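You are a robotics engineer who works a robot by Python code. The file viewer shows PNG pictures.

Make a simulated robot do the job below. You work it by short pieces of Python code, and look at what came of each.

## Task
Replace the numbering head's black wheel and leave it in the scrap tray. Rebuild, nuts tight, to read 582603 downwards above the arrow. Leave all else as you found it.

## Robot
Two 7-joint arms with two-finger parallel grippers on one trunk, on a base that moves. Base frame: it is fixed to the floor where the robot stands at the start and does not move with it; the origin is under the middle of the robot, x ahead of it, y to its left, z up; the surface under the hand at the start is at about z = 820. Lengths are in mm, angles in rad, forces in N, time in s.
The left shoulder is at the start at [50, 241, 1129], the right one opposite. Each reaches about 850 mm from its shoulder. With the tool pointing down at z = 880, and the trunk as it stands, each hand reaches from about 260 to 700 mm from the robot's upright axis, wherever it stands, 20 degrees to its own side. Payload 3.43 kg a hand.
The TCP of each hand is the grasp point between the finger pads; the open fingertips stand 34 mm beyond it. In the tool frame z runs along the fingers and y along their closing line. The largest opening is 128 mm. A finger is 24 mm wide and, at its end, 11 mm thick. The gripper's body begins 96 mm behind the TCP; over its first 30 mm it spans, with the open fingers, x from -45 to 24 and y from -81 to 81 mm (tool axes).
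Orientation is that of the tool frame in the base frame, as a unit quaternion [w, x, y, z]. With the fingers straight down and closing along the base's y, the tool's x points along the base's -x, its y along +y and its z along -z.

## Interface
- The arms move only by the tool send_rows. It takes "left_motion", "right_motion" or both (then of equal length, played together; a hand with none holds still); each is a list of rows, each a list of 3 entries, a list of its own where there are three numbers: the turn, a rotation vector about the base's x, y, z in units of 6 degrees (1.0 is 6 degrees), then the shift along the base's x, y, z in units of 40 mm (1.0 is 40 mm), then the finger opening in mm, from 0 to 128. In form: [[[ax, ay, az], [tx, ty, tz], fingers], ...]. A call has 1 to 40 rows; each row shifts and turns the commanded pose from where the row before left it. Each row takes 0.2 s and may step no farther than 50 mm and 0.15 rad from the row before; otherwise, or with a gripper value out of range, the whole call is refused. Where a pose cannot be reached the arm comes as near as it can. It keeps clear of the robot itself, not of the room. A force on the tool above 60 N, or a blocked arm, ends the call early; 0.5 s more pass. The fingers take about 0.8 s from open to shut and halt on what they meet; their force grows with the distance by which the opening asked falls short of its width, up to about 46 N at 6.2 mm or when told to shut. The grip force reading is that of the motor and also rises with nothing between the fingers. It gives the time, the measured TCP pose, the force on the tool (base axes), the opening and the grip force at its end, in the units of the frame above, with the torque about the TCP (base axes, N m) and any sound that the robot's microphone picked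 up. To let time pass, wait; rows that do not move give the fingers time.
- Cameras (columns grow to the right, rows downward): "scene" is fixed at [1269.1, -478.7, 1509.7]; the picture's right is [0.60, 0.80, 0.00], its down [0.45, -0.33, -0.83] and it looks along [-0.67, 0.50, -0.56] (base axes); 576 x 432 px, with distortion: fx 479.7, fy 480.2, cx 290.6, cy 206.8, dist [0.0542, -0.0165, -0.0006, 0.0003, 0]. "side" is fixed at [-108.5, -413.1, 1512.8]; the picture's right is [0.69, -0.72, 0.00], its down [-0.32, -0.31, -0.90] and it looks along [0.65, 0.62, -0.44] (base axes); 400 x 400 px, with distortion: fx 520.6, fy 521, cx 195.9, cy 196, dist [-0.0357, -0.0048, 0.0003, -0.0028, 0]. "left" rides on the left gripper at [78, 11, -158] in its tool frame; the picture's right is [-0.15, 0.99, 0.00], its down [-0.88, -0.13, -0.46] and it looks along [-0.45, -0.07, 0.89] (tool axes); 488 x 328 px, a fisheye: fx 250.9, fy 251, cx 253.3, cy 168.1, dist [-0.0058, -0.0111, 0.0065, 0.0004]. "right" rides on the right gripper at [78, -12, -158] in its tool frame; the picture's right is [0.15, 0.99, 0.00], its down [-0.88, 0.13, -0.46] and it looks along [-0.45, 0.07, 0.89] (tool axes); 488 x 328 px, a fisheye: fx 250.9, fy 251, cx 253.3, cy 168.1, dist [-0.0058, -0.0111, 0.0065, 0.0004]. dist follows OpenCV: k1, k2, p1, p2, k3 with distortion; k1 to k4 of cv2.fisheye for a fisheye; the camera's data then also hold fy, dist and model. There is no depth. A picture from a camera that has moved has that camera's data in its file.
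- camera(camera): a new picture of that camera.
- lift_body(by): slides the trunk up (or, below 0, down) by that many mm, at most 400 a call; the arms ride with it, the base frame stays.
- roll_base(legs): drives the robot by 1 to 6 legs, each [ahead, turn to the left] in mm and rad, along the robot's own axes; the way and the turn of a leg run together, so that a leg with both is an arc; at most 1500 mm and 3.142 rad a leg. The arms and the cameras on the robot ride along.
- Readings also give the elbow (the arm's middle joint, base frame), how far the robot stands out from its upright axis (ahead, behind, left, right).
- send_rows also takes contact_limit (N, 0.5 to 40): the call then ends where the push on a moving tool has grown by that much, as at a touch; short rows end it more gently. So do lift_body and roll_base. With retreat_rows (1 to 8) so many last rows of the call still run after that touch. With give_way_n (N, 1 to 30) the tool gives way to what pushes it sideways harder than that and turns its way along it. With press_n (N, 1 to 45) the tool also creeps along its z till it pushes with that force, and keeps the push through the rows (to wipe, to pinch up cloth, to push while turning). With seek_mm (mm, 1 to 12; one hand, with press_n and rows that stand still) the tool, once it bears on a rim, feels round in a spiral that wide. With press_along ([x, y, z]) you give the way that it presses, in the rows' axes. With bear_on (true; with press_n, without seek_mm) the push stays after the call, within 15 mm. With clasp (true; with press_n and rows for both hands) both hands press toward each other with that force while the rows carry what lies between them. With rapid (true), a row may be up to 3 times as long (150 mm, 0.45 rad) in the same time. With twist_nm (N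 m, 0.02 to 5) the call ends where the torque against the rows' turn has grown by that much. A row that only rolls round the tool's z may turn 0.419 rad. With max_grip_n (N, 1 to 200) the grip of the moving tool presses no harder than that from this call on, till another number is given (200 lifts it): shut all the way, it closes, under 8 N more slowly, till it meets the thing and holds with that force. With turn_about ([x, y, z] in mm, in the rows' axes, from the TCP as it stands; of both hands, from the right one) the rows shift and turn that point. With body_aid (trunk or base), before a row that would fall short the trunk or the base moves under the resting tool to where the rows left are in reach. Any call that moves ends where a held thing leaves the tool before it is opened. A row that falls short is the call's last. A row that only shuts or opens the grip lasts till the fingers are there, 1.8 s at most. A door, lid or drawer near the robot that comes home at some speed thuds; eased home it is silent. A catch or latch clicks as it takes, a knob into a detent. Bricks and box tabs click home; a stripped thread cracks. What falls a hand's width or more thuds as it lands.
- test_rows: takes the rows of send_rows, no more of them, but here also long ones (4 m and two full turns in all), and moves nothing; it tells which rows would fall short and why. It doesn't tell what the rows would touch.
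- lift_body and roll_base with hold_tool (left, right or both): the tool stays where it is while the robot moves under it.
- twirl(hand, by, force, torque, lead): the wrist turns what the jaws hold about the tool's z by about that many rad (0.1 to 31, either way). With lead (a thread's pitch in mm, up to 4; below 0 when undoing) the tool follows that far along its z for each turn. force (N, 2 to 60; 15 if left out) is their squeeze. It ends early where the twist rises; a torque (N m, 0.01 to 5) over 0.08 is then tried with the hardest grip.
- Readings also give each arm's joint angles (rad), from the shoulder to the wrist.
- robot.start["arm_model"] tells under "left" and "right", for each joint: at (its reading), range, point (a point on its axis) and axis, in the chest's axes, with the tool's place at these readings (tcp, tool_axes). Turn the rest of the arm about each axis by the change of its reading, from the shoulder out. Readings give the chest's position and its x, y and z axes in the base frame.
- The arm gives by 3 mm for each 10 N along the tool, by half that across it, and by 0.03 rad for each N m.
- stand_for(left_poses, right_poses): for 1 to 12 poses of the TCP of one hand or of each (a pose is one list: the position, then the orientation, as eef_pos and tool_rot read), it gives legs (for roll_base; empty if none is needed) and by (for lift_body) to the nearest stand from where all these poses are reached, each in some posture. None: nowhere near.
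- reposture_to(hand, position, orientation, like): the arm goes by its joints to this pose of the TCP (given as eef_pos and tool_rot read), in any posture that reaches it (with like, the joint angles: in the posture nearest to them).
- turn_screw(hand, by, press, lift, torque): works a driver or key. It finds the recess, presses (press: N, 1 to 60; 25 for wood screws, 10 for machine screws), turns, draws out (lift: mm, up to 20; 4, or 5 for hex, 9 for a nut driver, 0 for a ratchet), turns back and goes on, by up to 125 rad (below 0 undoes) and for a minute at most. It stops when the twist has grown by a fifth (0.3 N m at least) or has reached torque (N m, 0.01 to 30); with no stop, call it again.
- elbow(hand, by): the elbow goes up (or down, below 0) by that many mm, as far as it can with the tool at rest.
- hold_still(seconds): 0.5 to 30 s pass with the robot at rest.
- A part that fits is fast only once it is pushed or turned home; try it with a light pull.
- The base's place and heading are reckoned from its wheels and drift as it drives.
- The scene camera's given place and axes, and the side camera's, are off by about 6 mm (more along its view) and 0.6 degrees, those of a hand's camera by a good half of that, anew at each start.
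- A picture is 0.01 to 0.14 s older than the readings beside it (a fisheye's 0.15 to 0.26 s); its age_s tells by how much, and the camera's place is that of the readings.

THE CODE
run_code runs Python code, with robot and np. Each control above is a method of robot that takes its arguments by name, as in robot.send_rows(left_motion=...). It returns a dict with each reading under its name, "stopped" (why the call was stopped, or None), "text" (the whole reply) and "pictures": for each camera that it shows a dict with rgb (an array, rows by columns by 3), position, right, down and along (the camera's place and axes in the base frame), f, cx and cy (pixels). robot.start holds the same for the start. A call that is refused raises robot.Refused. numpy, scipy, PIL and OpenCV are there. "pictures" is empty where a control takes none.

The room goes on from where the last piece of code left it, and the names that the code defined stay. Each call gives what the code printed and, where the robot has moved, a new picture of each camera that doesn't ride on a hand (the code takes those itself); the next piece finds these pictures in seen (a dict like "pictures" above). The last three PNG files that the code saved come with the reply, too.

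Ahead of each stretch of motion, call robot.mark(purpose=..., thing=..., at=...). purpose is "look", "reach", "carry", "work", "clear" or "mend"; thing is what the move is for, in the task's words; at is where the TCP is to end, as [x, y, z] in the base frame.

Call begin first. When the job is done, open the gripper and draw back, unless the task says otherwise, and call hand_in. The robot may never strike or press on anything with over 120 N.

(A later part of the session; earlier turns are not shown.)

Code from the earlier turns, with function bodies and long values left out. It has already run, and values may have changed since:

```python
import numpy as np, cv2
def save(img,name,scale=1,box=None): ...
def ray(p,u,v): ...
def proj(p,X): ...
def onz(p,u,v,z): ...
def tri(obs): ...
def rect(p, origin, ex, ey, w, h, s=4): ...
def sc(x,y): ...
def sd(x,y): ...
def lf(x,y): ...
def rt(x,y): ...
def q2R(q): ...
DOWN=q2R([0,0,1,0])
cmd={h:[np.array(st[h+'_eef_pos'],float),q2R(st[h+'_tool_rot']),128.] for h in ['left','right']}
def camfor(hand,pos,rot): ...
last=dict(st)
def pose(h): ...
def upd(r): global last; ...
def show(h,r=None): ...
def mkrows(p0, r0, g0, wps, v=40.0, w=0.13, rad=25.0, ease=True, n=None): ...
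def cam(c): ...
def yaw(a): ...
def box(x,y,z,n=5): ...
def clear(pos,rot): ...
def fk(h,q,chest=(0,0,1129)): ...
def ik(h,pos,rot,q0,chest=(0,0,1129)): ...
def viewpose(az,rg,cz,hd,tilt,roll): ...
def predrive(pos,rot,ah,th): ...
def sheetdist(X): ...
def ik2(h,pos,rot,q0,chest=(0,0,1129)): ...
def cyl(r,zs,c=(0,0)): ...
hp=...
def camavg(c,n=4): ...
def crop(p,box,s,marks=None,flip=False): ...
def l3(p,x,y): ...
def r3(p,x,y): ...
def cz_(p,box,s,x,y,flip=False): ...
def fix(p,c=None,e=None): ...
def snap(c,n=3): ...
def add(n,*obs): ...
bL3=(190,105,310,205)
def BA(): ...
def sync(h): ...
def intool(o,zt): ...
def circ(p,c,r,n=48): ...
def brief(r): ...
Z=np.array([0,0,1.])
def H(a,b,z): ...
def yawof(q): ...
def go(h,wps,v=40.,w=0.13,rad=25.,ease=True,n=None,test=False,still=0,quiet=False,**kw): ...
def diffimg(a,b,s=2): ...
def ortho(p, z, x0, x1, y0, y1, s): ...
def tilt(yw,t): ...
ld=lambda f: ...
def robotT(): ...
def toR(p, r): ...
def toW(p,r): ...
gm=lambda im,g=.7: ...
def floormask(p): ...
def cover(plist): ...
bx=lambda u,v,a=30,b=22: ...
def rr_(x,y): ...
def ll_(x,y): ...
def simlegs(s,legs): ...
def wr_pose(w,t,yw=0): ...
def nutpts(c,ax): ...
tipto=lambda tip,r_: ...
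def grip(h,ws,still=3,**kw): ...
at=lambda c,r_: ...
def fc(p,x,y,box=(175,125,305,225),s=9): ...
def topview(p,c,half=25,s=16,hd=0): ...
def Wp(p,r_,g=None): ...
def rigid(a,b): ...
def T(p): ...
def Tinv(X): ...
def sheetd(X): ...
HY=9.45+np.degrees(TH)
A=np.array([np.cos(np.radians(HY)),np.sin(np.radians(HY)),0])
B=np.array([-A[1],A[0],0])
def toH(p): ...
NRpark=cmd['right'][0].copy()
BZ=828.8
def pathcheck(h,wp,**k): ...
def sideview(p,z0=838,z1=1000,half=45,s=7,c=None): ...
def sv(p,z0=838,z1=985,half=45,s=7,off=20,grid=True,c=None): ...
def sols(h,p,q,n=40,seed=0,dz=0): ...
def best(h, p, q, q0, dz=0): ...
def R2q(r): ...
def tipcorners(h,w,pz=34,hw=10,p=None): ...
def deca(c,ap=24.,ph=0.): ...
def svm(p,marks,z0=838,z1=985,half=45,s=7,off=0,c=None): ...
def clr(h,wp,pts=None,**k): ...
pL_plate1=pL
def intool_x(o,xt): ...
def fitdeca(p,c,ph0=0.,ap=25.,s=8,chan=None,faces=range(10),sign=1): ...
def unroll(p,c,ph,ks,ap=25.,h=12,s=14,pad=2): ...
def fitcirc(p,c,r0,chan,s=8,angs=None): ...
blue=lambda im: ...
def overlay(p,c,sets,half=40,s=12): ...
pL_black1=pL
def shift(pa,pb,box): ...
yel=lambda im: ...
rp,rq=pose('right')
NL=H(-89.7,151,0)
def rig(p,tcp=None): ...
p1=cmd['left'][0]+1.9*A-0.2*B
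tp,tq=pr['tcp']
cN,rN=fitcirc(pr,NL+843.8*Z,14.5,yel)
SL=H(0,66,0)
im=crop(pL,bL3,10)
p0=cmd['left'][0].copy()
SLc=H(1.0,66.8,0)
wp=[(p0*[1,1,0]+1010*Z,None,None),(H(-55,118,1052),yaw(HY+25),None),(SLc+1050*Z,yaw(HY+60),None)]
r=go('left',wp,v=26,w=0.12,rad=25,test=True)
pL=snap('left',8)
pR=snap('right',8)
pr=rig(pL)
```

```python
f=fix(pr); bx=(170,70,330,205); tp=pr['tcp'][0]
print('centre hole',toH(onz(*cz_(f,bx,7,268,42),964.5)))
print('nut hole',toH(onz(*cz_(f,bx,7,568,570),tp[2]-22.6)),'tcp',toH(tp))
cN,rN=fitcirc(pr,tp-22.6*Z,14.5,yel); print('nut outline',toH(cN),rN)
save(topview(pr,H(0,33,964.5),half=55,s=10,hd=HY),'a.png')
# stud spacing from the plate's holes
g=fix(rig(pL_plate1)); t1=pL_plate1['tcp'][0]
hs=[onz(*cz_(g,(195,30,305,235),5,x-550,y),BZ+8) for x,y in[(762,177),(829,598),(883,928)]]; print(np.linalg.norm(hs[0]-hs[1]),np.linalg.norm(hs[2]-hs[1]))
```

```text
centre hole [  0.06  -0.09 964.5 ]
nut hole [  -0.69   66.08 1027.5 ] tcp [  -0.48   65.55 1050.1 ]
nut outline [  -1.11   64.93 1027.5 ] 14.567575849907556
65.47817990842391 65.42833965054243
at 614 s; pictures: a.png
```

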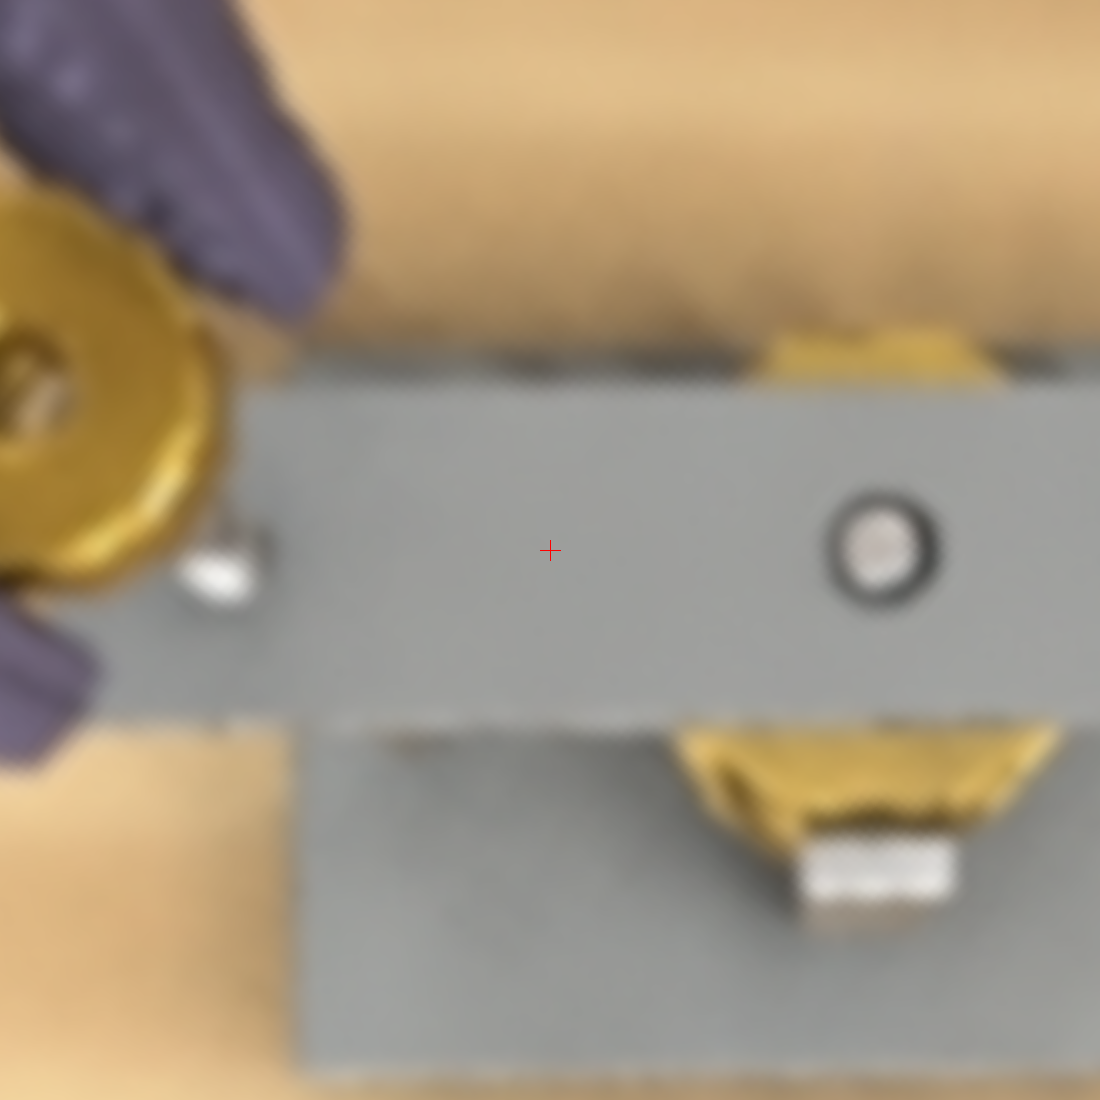

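```python
p1=cmd['left'][0]+0.5*A-0.2*B
go('left',[(p1*[1,1,0]+1019*Z,None,None)],v=12,still=2)
pR=snap('right',8); im0=sv(pR,z0=950,z1=1005,s=10,off=0,half=28,c=H(0,66,0))
go('left',[(p1*[1,1,0]+1003*Z,None,None)],v=1.5,ease=False,contact_limit=3.5)
upd(robot.hold_still(seconds=0.5)); show('left'); print(last['left_mean force'])
pL=snap('left',8); pR=snap('right',8)
save(np.hstack([im0,sv(pR,z0=950,z1=1005,s=10,off=0,half=28,c=H(0,66,0))]),'a.png')
im=crop(pL,bL3,10); cv2.drawMarker(im,(610,461),(255,0,0),0,20,1); save(im,'b.png')
```

```text
left t 615.0 pos [ 387.6  385.8 1020.1] rot [-0.24 -0.12 54.1 ] F [0.0, -0.6, -0.8] T [-0.01, -0.01, 0.0] w 28.3 gf 27.4 stop None
   meas-cmd [-1.98  0.87  1.1 ]
left t 617.5 pos [ 387.6  384.  1007.7] rot [-0.24  0.36 54.  ] F [-1.8, -1.6, -0.1] T [-0.01, 0.07, -0.04] w 28.3 gf 26.8 stop stopped in row 10 (left hand): the force on the tool changed by as much as was asked; the commanded pose now lies on the row's line, as far along as the tool got
   meas-cmd [-1.98 -0.93  0.03]
left t 618.0 pos [ 387.6  384.  1007.7] rot [-0.24  0.36 54.  ] F [-2.9, -2.2, 0.7] T [-0.02, 0.1, 0.0] w 28.3 gf 27.2 stop None
[-1.69, -1.66, -0.63]
at 618 s; pictures: scene, side, a.png, b.png
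```

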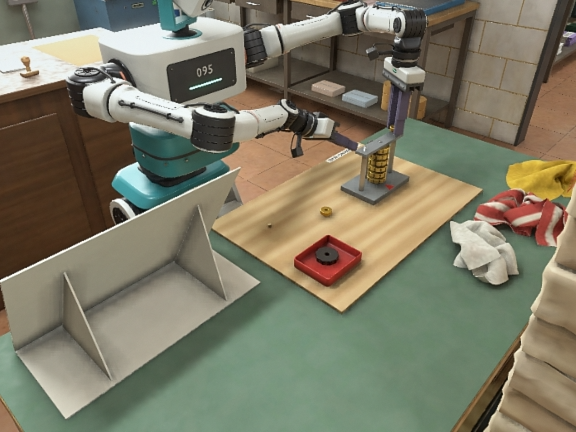

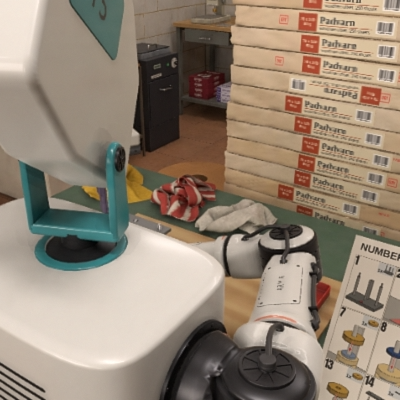

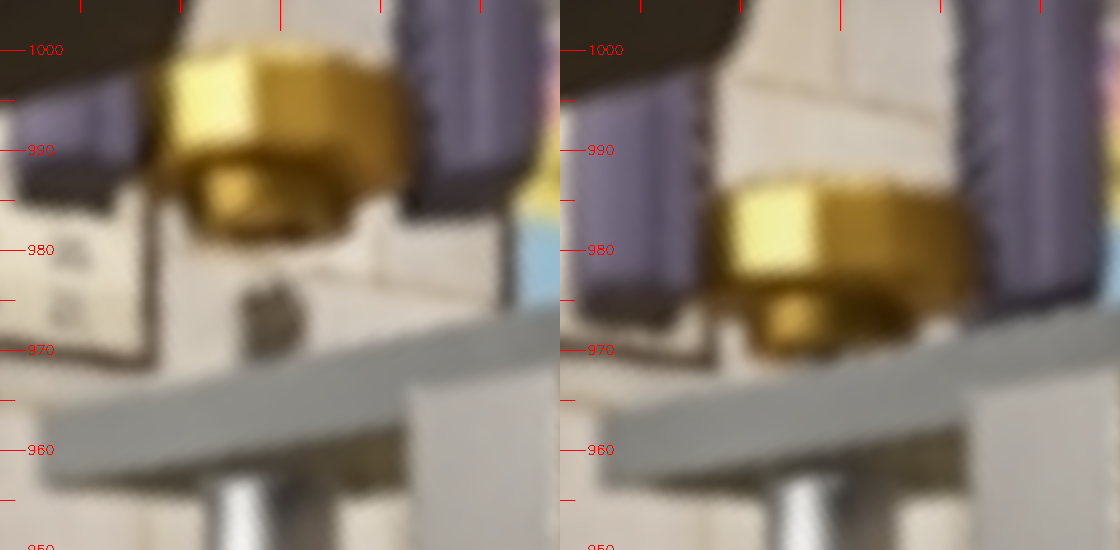

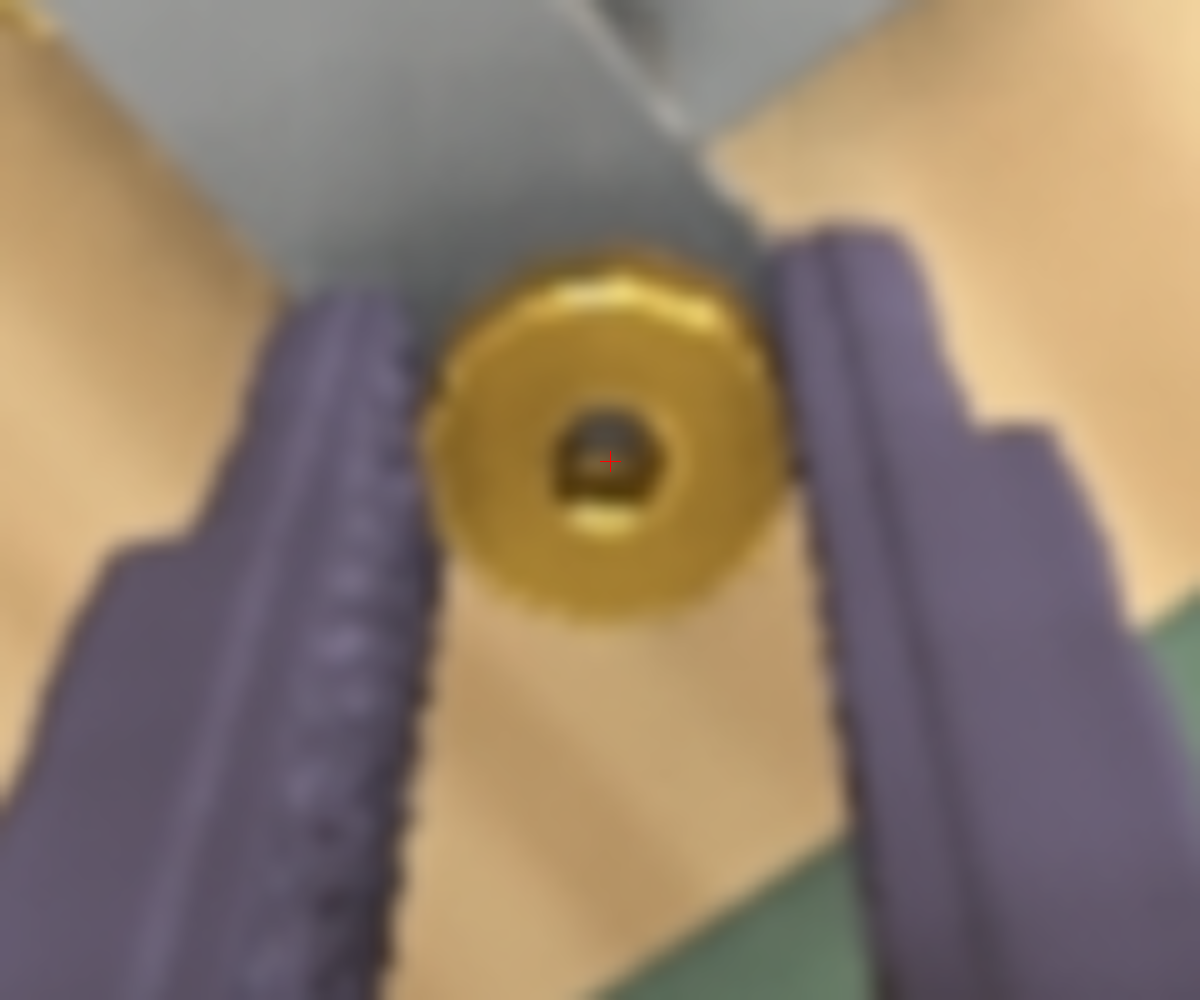

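```python
robot.mark(purpose='work',thing='left nut',at=(cmd['left'][0]*[1,1,0]+1002*Z).tolist())
go('left',[(cmd['left'][0]+np.array([-0.5,-0.5,-0.7]),None,None)],n=1,still=3); print(last['left_mean force'])
r=upd(robot.twirl(hand='left',by=18,force=20,torque=0.7,lead=1.25)); brief(r); sync('left')
pL=snap('left',4); pR=snap('right',8)
save(sv(pR,z0=950,z1=1005,s=12,off=0,half=35,c=H(0,66,0)),'a.png'); save(crop(pL,bL3,8),'b.png')
```

```text
left t 618.9 pos [ 387.5  384.  1007.7] rot [-0.24  0.   54.  ] F [0.6, 0.1, 2.2] T [-0.02, 0.07, -0.01] w 28.3 gf 27.6 stop None
   meas-cmd [-1.58 -0.43  0.73]
[-0.09, -0.12, 2.49]
t: 678.1
left_eef_pos: [388.1, 384.9, 1003.9]
left_tool_rot: [0.0, 0.627, 0.779, -0.004]
left_force: [-0.7, 0.4, 0.3]
left_mean force: [-0.13, 0.12, 0.18]
left_torque: [-0.03, -0.03, 0.0]
left_grip_width: 44.7
left_finger_force: 0.0
left_joint angles: [1.443, 0.942, -1.023, 1.545, 1.485, -2.011, -0.698]
left_elbow: [159.2, 536.6, 1114.0]
fingers rolled: 17.994
strokes: 7
at 678 s; pictures: scene, side, a.png, b.png
```

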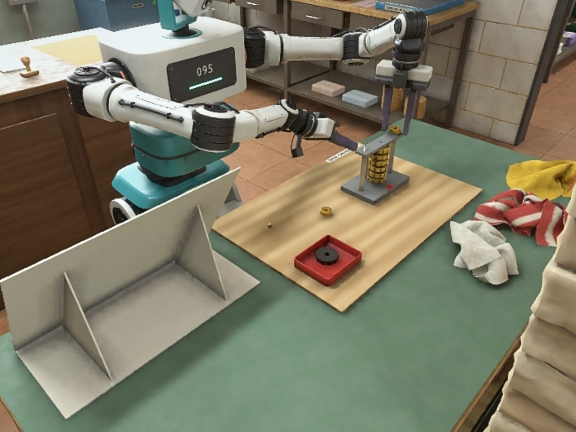

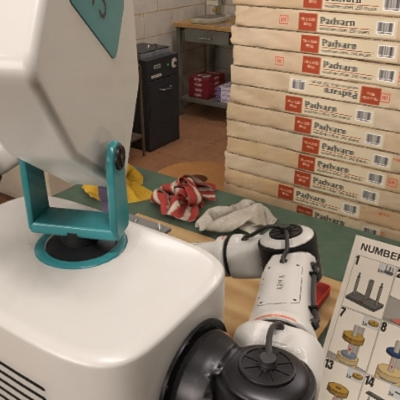

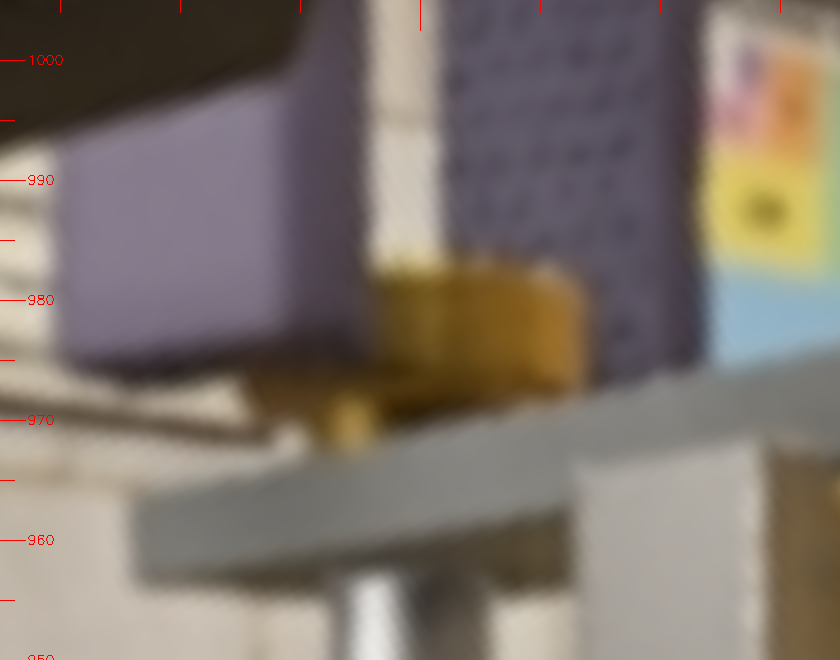

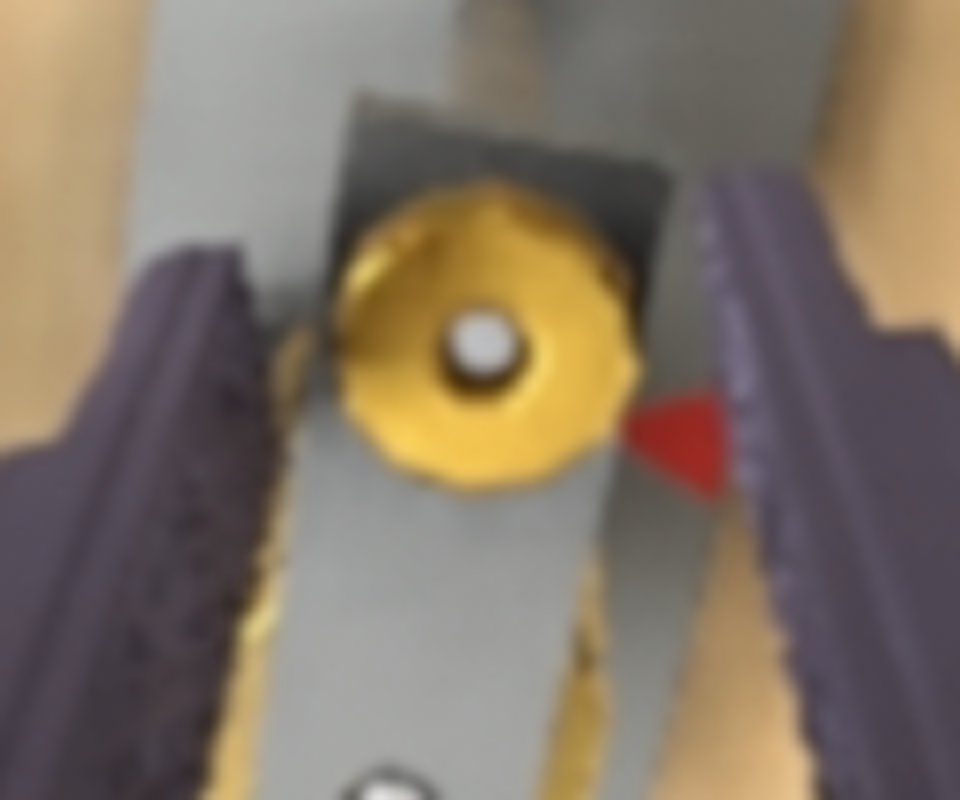

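```python
r=upd(robot.twirl(hand='left',by=18,force=20,torque=0.7,lead=1.25)); brief(r); sync('left')
pL=snap('left',4); pR=snap('right',8)
save(sv(pR,z0=950,z1=1005,s=12,off=0,half=35,c=H(0,66,0)),'a.png'); save(crop(pL,bL3,8),'b.png'); save(sv(pR,z0=840,z1=985,s=7,off=20,half=45),'c.png')
```

```text
t: 721.7
left_eef_pos: [388.3, 384.5, 1002.9]
left_tool_rot: [0.0, 0.992, 0.129, -0.002]
left_force: [-0.5, -0.5, 0.0]
left_mean force: [-0.03, 0.3, 0.18]
left_torque: [0.0, 0.0, 0.0]
left_grip_width: 44.8
left_finger_force: 0.0
left_joint angles: [1.414, 0.932, -0.983, 1.55, 1.459, -2.03, -2.225]
left_elbow: [162.6, 534.2, 1109.9]
fingers rolled: 7.505
strokes: 6
stopped: the twist at the wrist rose to the torque asked for
at 722 s; pictures: scene, side, a.png, b.png, c.png
```

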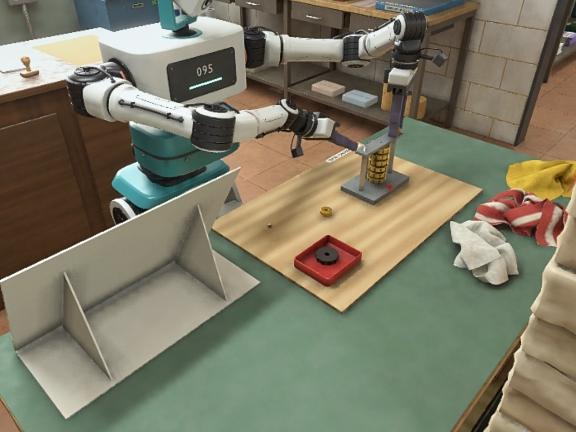

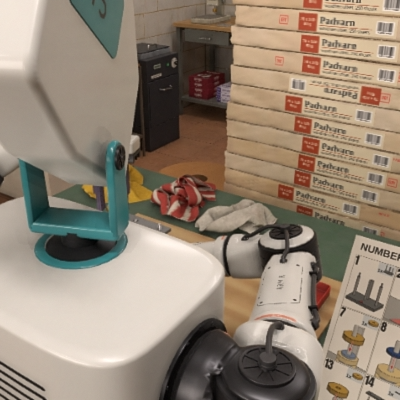

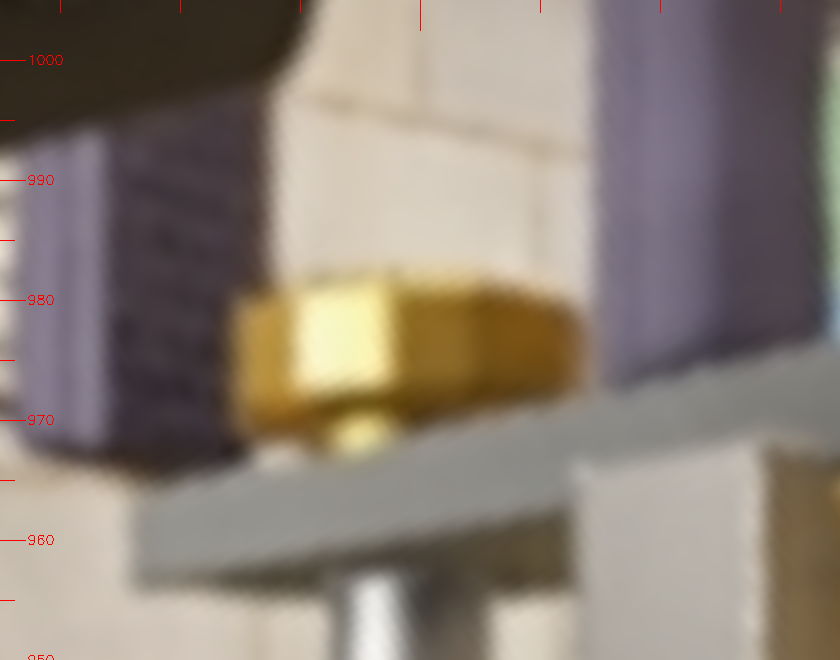

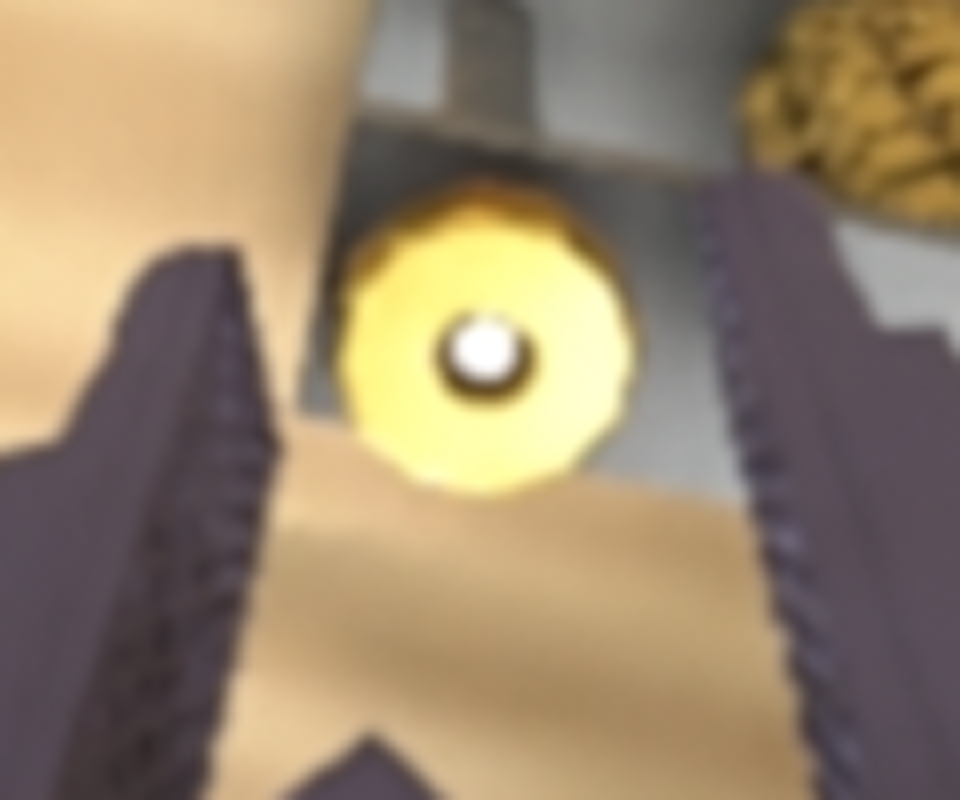

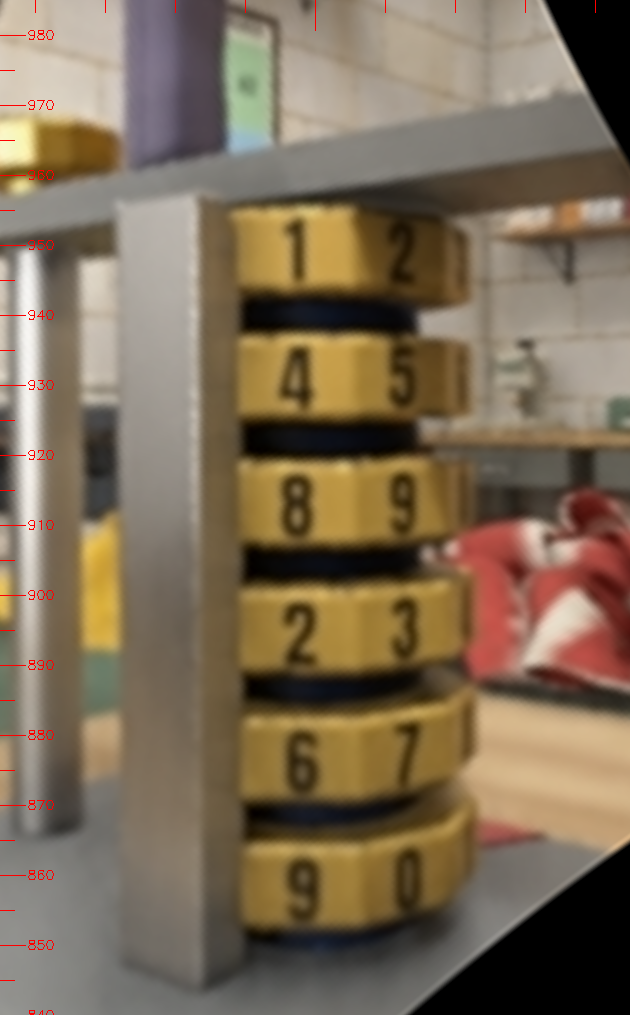

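```python
cmd['left'][2]=44.8; print(yawof(cmd['left'][1]), HY)
pL_nutL1=pL; NUTL_SEAT=pose('left')[0]
NR=np.array(NRpark)*[1,1,0]; print(toH(NR))
cN,rN=fitcirc(rig(pL_black1),NR+843.8*Z,14.5,yel); print(toH(cN),rN)
save(overlay(rig(pL_black1),cN,[circ(None,cN,rN)],half=30,s=12),'a.png')
rp,rq=pose('right'); rpts=rp+rq.apply(hp)
prr=np.array([toW(x,DOWN)[0] for x in fk('right',np.array(last['right_joint angles']))[2]]); fore=np.linspace(prr[4],prr[5],12)
for yw in (-80,-50,-20):
    p0=cmd['left'][0]
    wp=[(p0*[1,1,0]+1034*Z,None,44),(H(30,-40,1040),yaw(HY-110),44),(H(0,-180,1020),yaw(HY+yw),42),(NR+990*Z,None,42),(NR+868*Z,None,42)]
    print(yw,min(clr('left',wp,v=32,rad=18)[2:]),min(clr('left',wp,pts=rpts,v=32,rad=18)),min(clr('left',wp,pts=fore,v=32,rad=18))-45)
    go('left',wp,v=32,rad=18,test=True)
```

```text
-165.181573356073 -6.089718764163381
[ -10.23 -197.25    0.  ]
[ -11.53 -194.6   843.8 ] 14.624074985410704
-80 20 51 40
19 every row is in reach
-50 20 37 39
23 every row is in reach
-20 20 46 27
27 every row is in reach
at 722 s; pictures: scene, side, a.png
```

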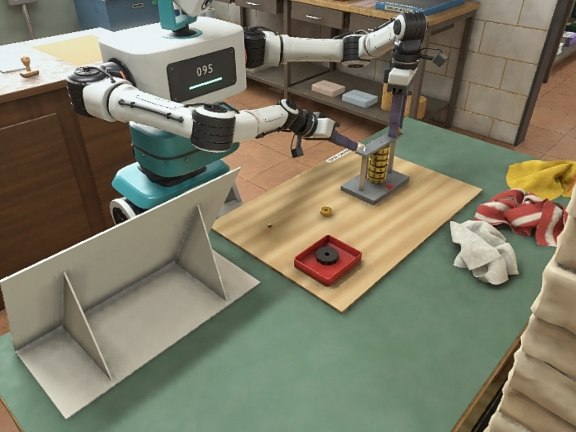

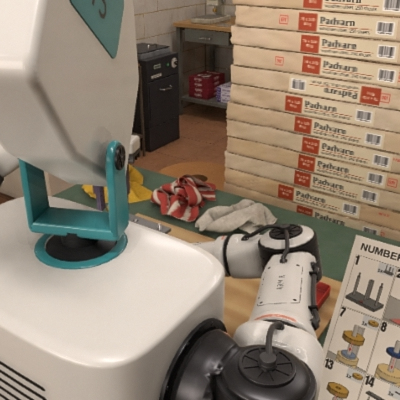

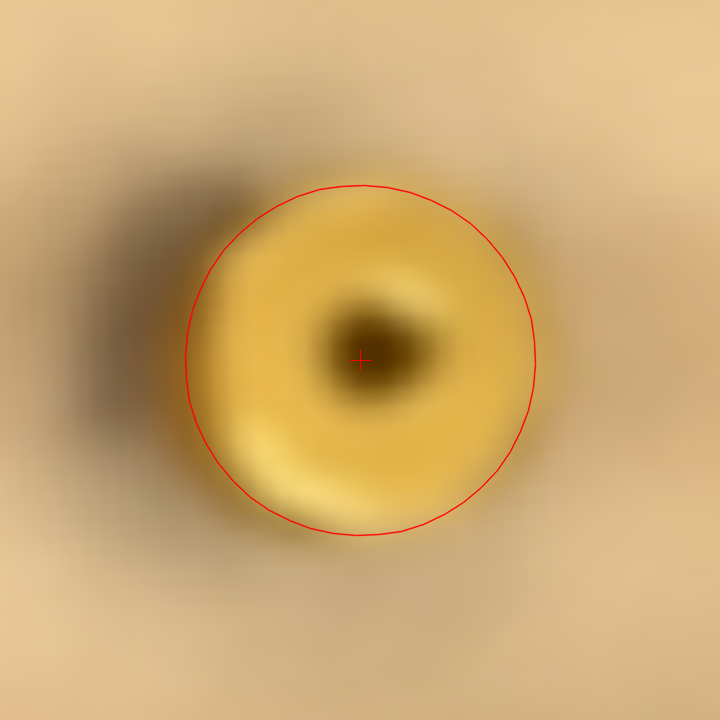

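```python
NR=H(-10.5,-196,0)
p0=cmd['left'][0].copy()
robot.mark(purpose='clear',thing='left nut',at=(p0*[1,1,0]+1036*Z).tolist())
wp=[(p0*[1,1,0]+1038*Z,None,44),(H(25,-50,1044),yaw(HY-105),44),(H(-4,-185,1025),yaw(HY-50),42),(NR+990*Z,None,42),(NR+882*Z,None,42)]
print(clr('left',wp,v=32,rad=15)); print(clr('left',wp,pts=rpts,v=32,rad=15))
go('left',wp[:1],v=20,ease=False,quiet=True)
robot.mark(purpose='reach',thing='right nut',at=(NR+867*Z).tolist())
if not last['stopped']:
    go('left',wp[1:],v=32,rad=18,still=3); print(last['left_joint angles'])
pL=snap('left',8); pr=rig(pL); tp,tq=pr['tcp']
cN,rN=fitcirc(pr,NR+843.8*Z,14.5,yel); print(toH(cN),toH(tp),'outline',tq.inv().apply(cN-tp),rN)
save(topview(pr,cN,half=30,s=14,hd=HY-50),'a.png'); save(crop(pL,bL3,10),'b.png')
```

```text
[3, 22, 25, 28, 38, 42, 43, 39, 31, 28, 26, 34, 48, 61, 74, 88, 101, 108, 99, 81, 73, 67]
[114, 113, 111, 104, 97, 93, 92, 93, 97, 98, 95, 91, 88, 88, 90, 98, 106, 98, 82, 66, 52, 47]
left t 727.4 pos [349.8 125.3 882. ] rot [  0.12   0.   -56.21] F [0.3, -0.2, 0.3] T [0.02, 0.01, 0.0] w 42.6 gf 0.0 stop None
   meas-cmd [0.01 0.22 0.  ]
[1.663, 0.442, -1.712, 1.628, 1.646, -1.466, 0.288]
[ -10.51 -193.85  843.8 ] [ -10.51 -195.78  882.  ] outline [ 1.45  1.17 38.2 ] 14.710930408666648
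at 727 s; pictures: scene, side, a.png, b.png
```

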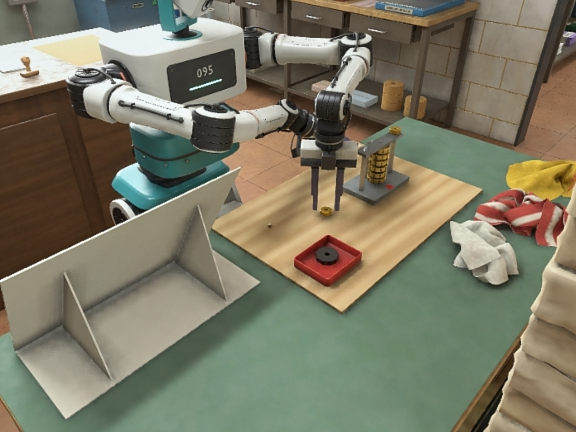

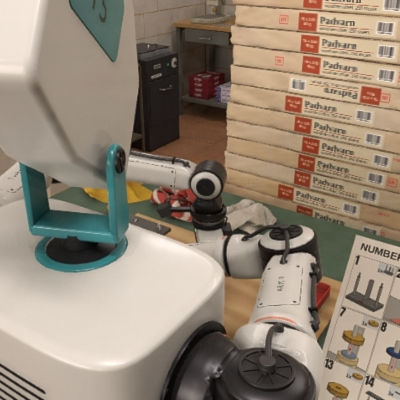

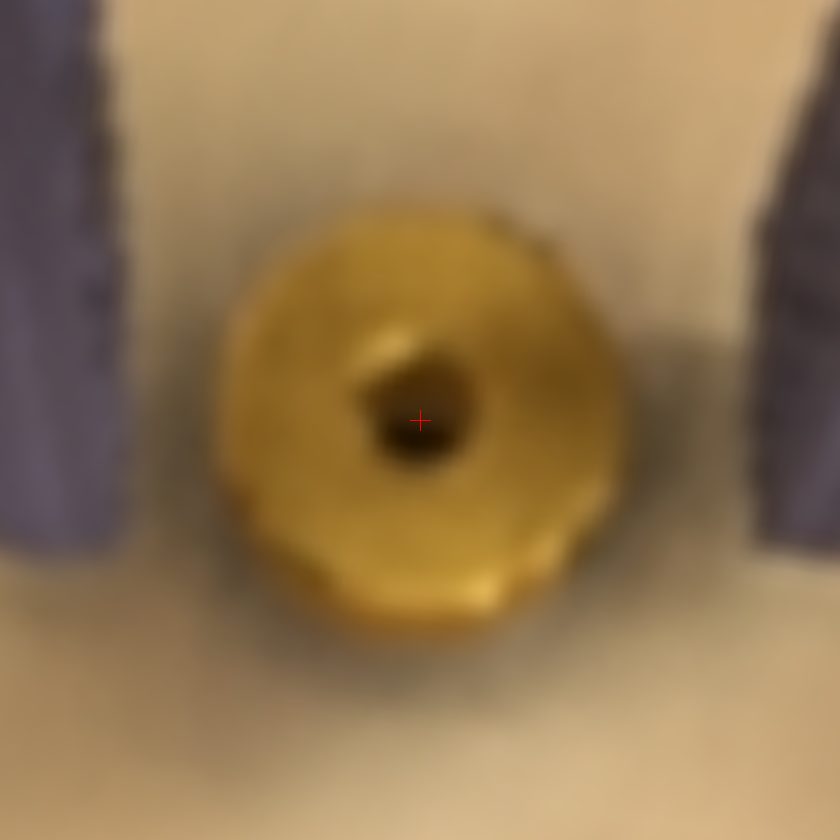

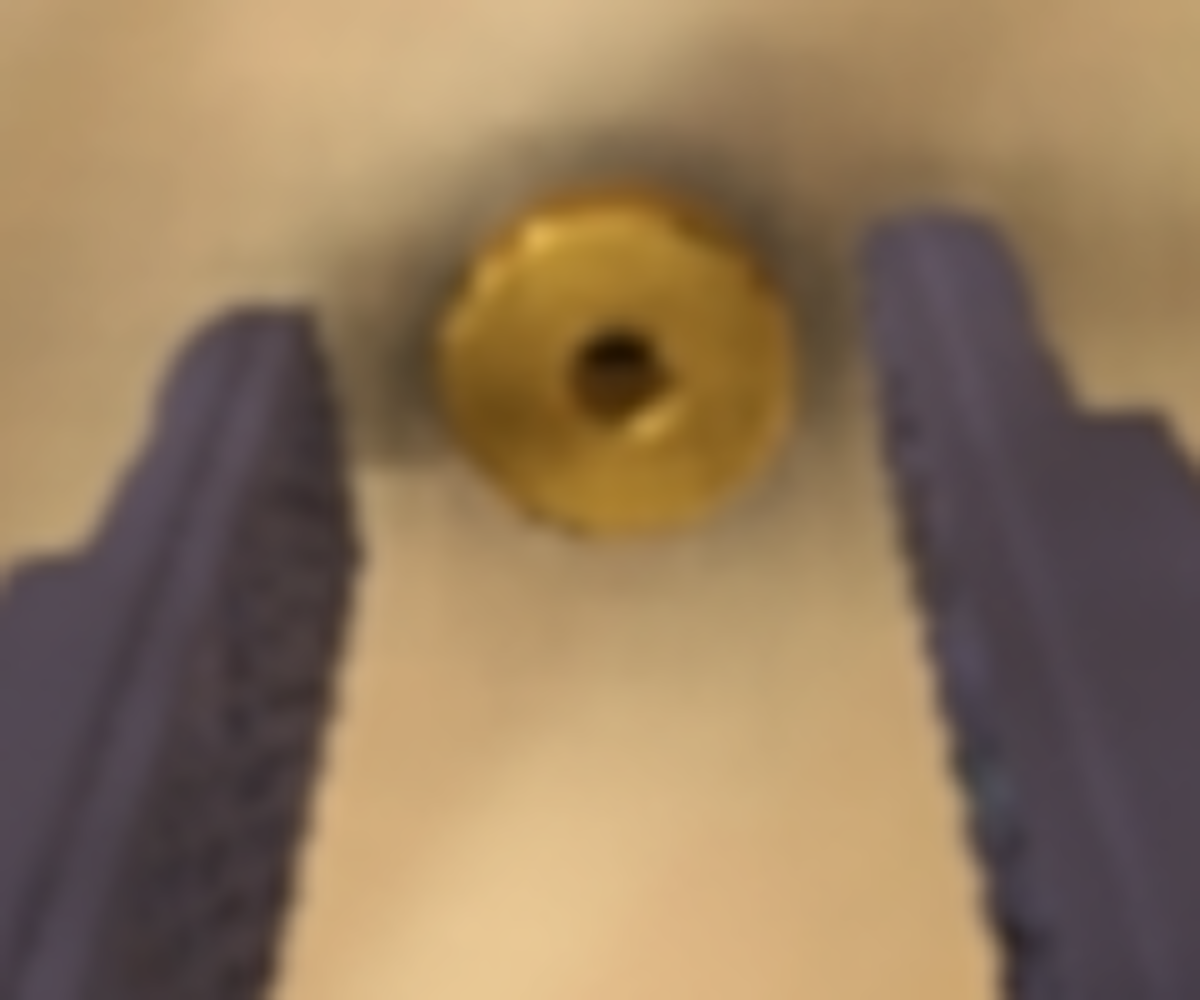

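```python
q=cmd['left'][1]; p1=cmd['left'][0]+q.apply([0.1,1.0,0]); p1[2]=866.6
go('left',[(p1,None,36)],v=7)
grip('left',[29,24],still=4); print(last['left_mean force'])
NR_GRIPZ=pose('left')[0][2]
robot.mark(purpose='carry',thing='right nut',at=H(0,-65.4,1008).tolist())
go('left',[(cmd['left'][0]+10*Z,None,None)],v=4,ease=False,still=2)
pL=snap('left',8); pL_nutR0=pL
im=crop(pL,bL3,10); cv2.drawMarker(im,(610,461),(255,0,0),0,20,1); save(im,'b.png')
```

```text
left t 728.5 pos [350.9 126.  867.2] rot [  0.12   0.   -56.31] F [-0.7, -0.1, -0.2] T [-0.03, 0.04, -0.01] w 35.7 gf 0.1 stop None
   meas-cmd [0.34 0.27 0.6 ]
left t 729.8 pos [350.6 125.9 867.2] rot [  0.12  -0.12 -56.31] F [0.7, -0.5, 2.3] T [0.01, -0.04, -0.02] w 28.5 gf 27.5 stop None
[-0.13, -0.08, 1.57]
left t 730.9 pos [352.6 125.7 876.4] rot [  0.12  -0.12 -56.31] F [0.3, 1.4, -0.4] T [-0.03, 0.01, -0.01] w 28.5 gf 27.4 stop None
   meas-cmd [ 2.04 -0.03 -0.2 ]
at 731 s; pictures: scene, side, b.png
```

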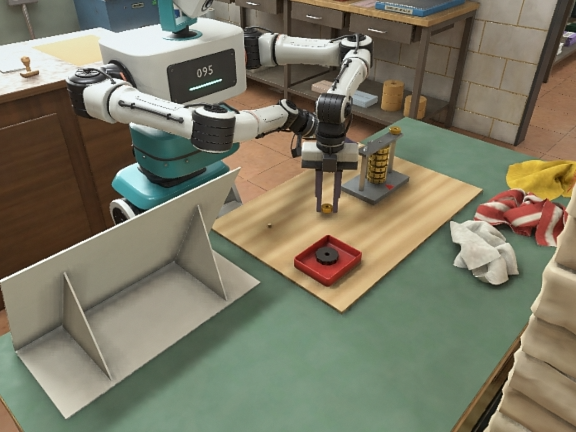

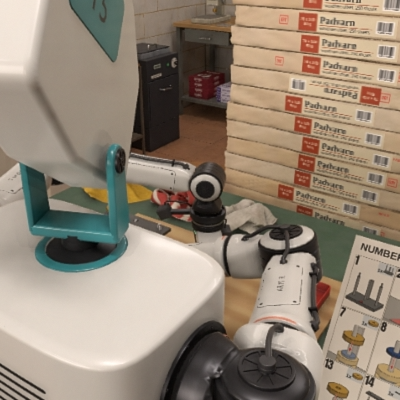

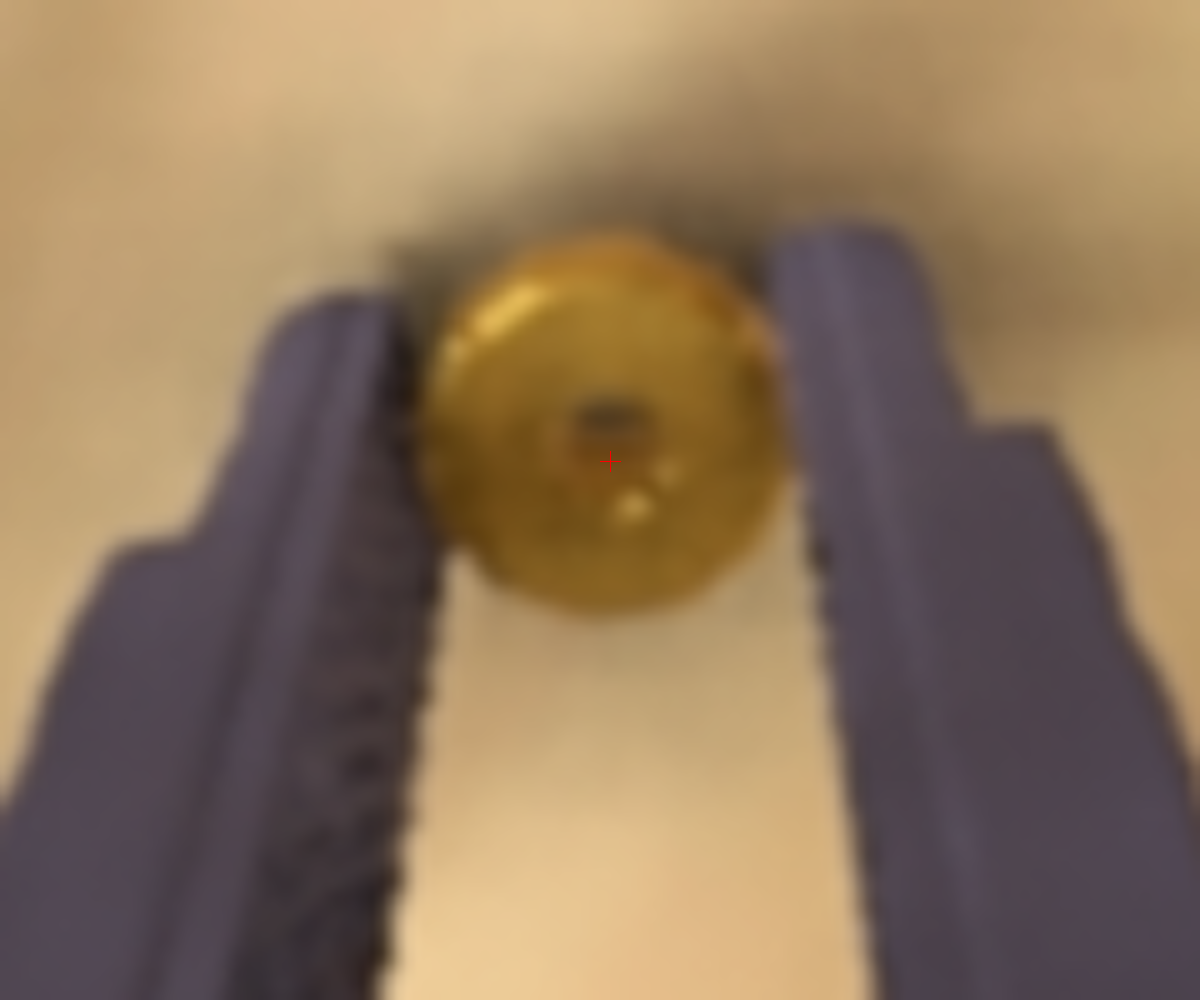

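```python
p0=cmd['left'][0].copy(); SRc=H(0,-65.4,0)
wp=[(p0*[1,1,0]+1010*Z,None,None),(H(-4,-135,1052),None,None),(SRc+1052*Z,yaw(HY-35),None)]
print(clr('left',wp,v=26,w=0.12,rad=25)); print(clr('left',wp,pts=rpts,v=26,w=0.12,rad=25))
r=go('left',wp,v=26,w=0.12,rad=25,test=True)
if 'every row' in r['text']:
    go('left',wp,v=26,w=0.12,rad=25,still=3); print(last['left_joint angles'])
pL=snap('left',8); pr=rig(pL); tp,tq=pr['tcp']
cN,rN=fitcirc(pr,tp-23.4*Z,14.5,yel); print('nut outline',toH(cN),rN,'tcp',toH(tp),tq.inv().apply(cN-tp))
save(overlay(pr,H(0,-33,964.5),[circ(None,H(0,-65.4,976),4),circ(None,H(0,-65.4,964.5),4.7),circ(None,H(0,0,964.5),5.5),np.array([H(17,83,964.5),H(17,-83,964.5),H(-17,-83,964.5),H(-17,83,964.5)])],half=60,s=10),'a.png')
save(crop(pL,(170,70,330,205),7),'b.png')
```

```text
[69, 75, 85, 100, 108, 105, 94, 77, 63, 49, 38, 38, 38]
[48, 58, 70, 84, 96, 101, 99, 90, 85, 84, 85, 84, 83]
13 every row is in reach
left t 734.2 pos [ 373.8  255.3 1050.8] rot [  0.23   0.   -41.33] F [-0.1, 0.1, -1.4] T [-0.01, -0.02, 0.0] w 28.5 gf 28.0 stop None
   meas-cmd [-0.28  1.47 -1.2 ]
[1.944, 0.714, -1.588, 1.548, 1.85, -1.803, 0.237]
nut outline [  -2.27  -62.23 1027.4 ] 14.261412956559518 tcp [  -0.44  -63.97 1050.8 ] [ 2.47  0.27 23.4 ]
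at 734 s; pictures: scene, side, a.png, b.png
```

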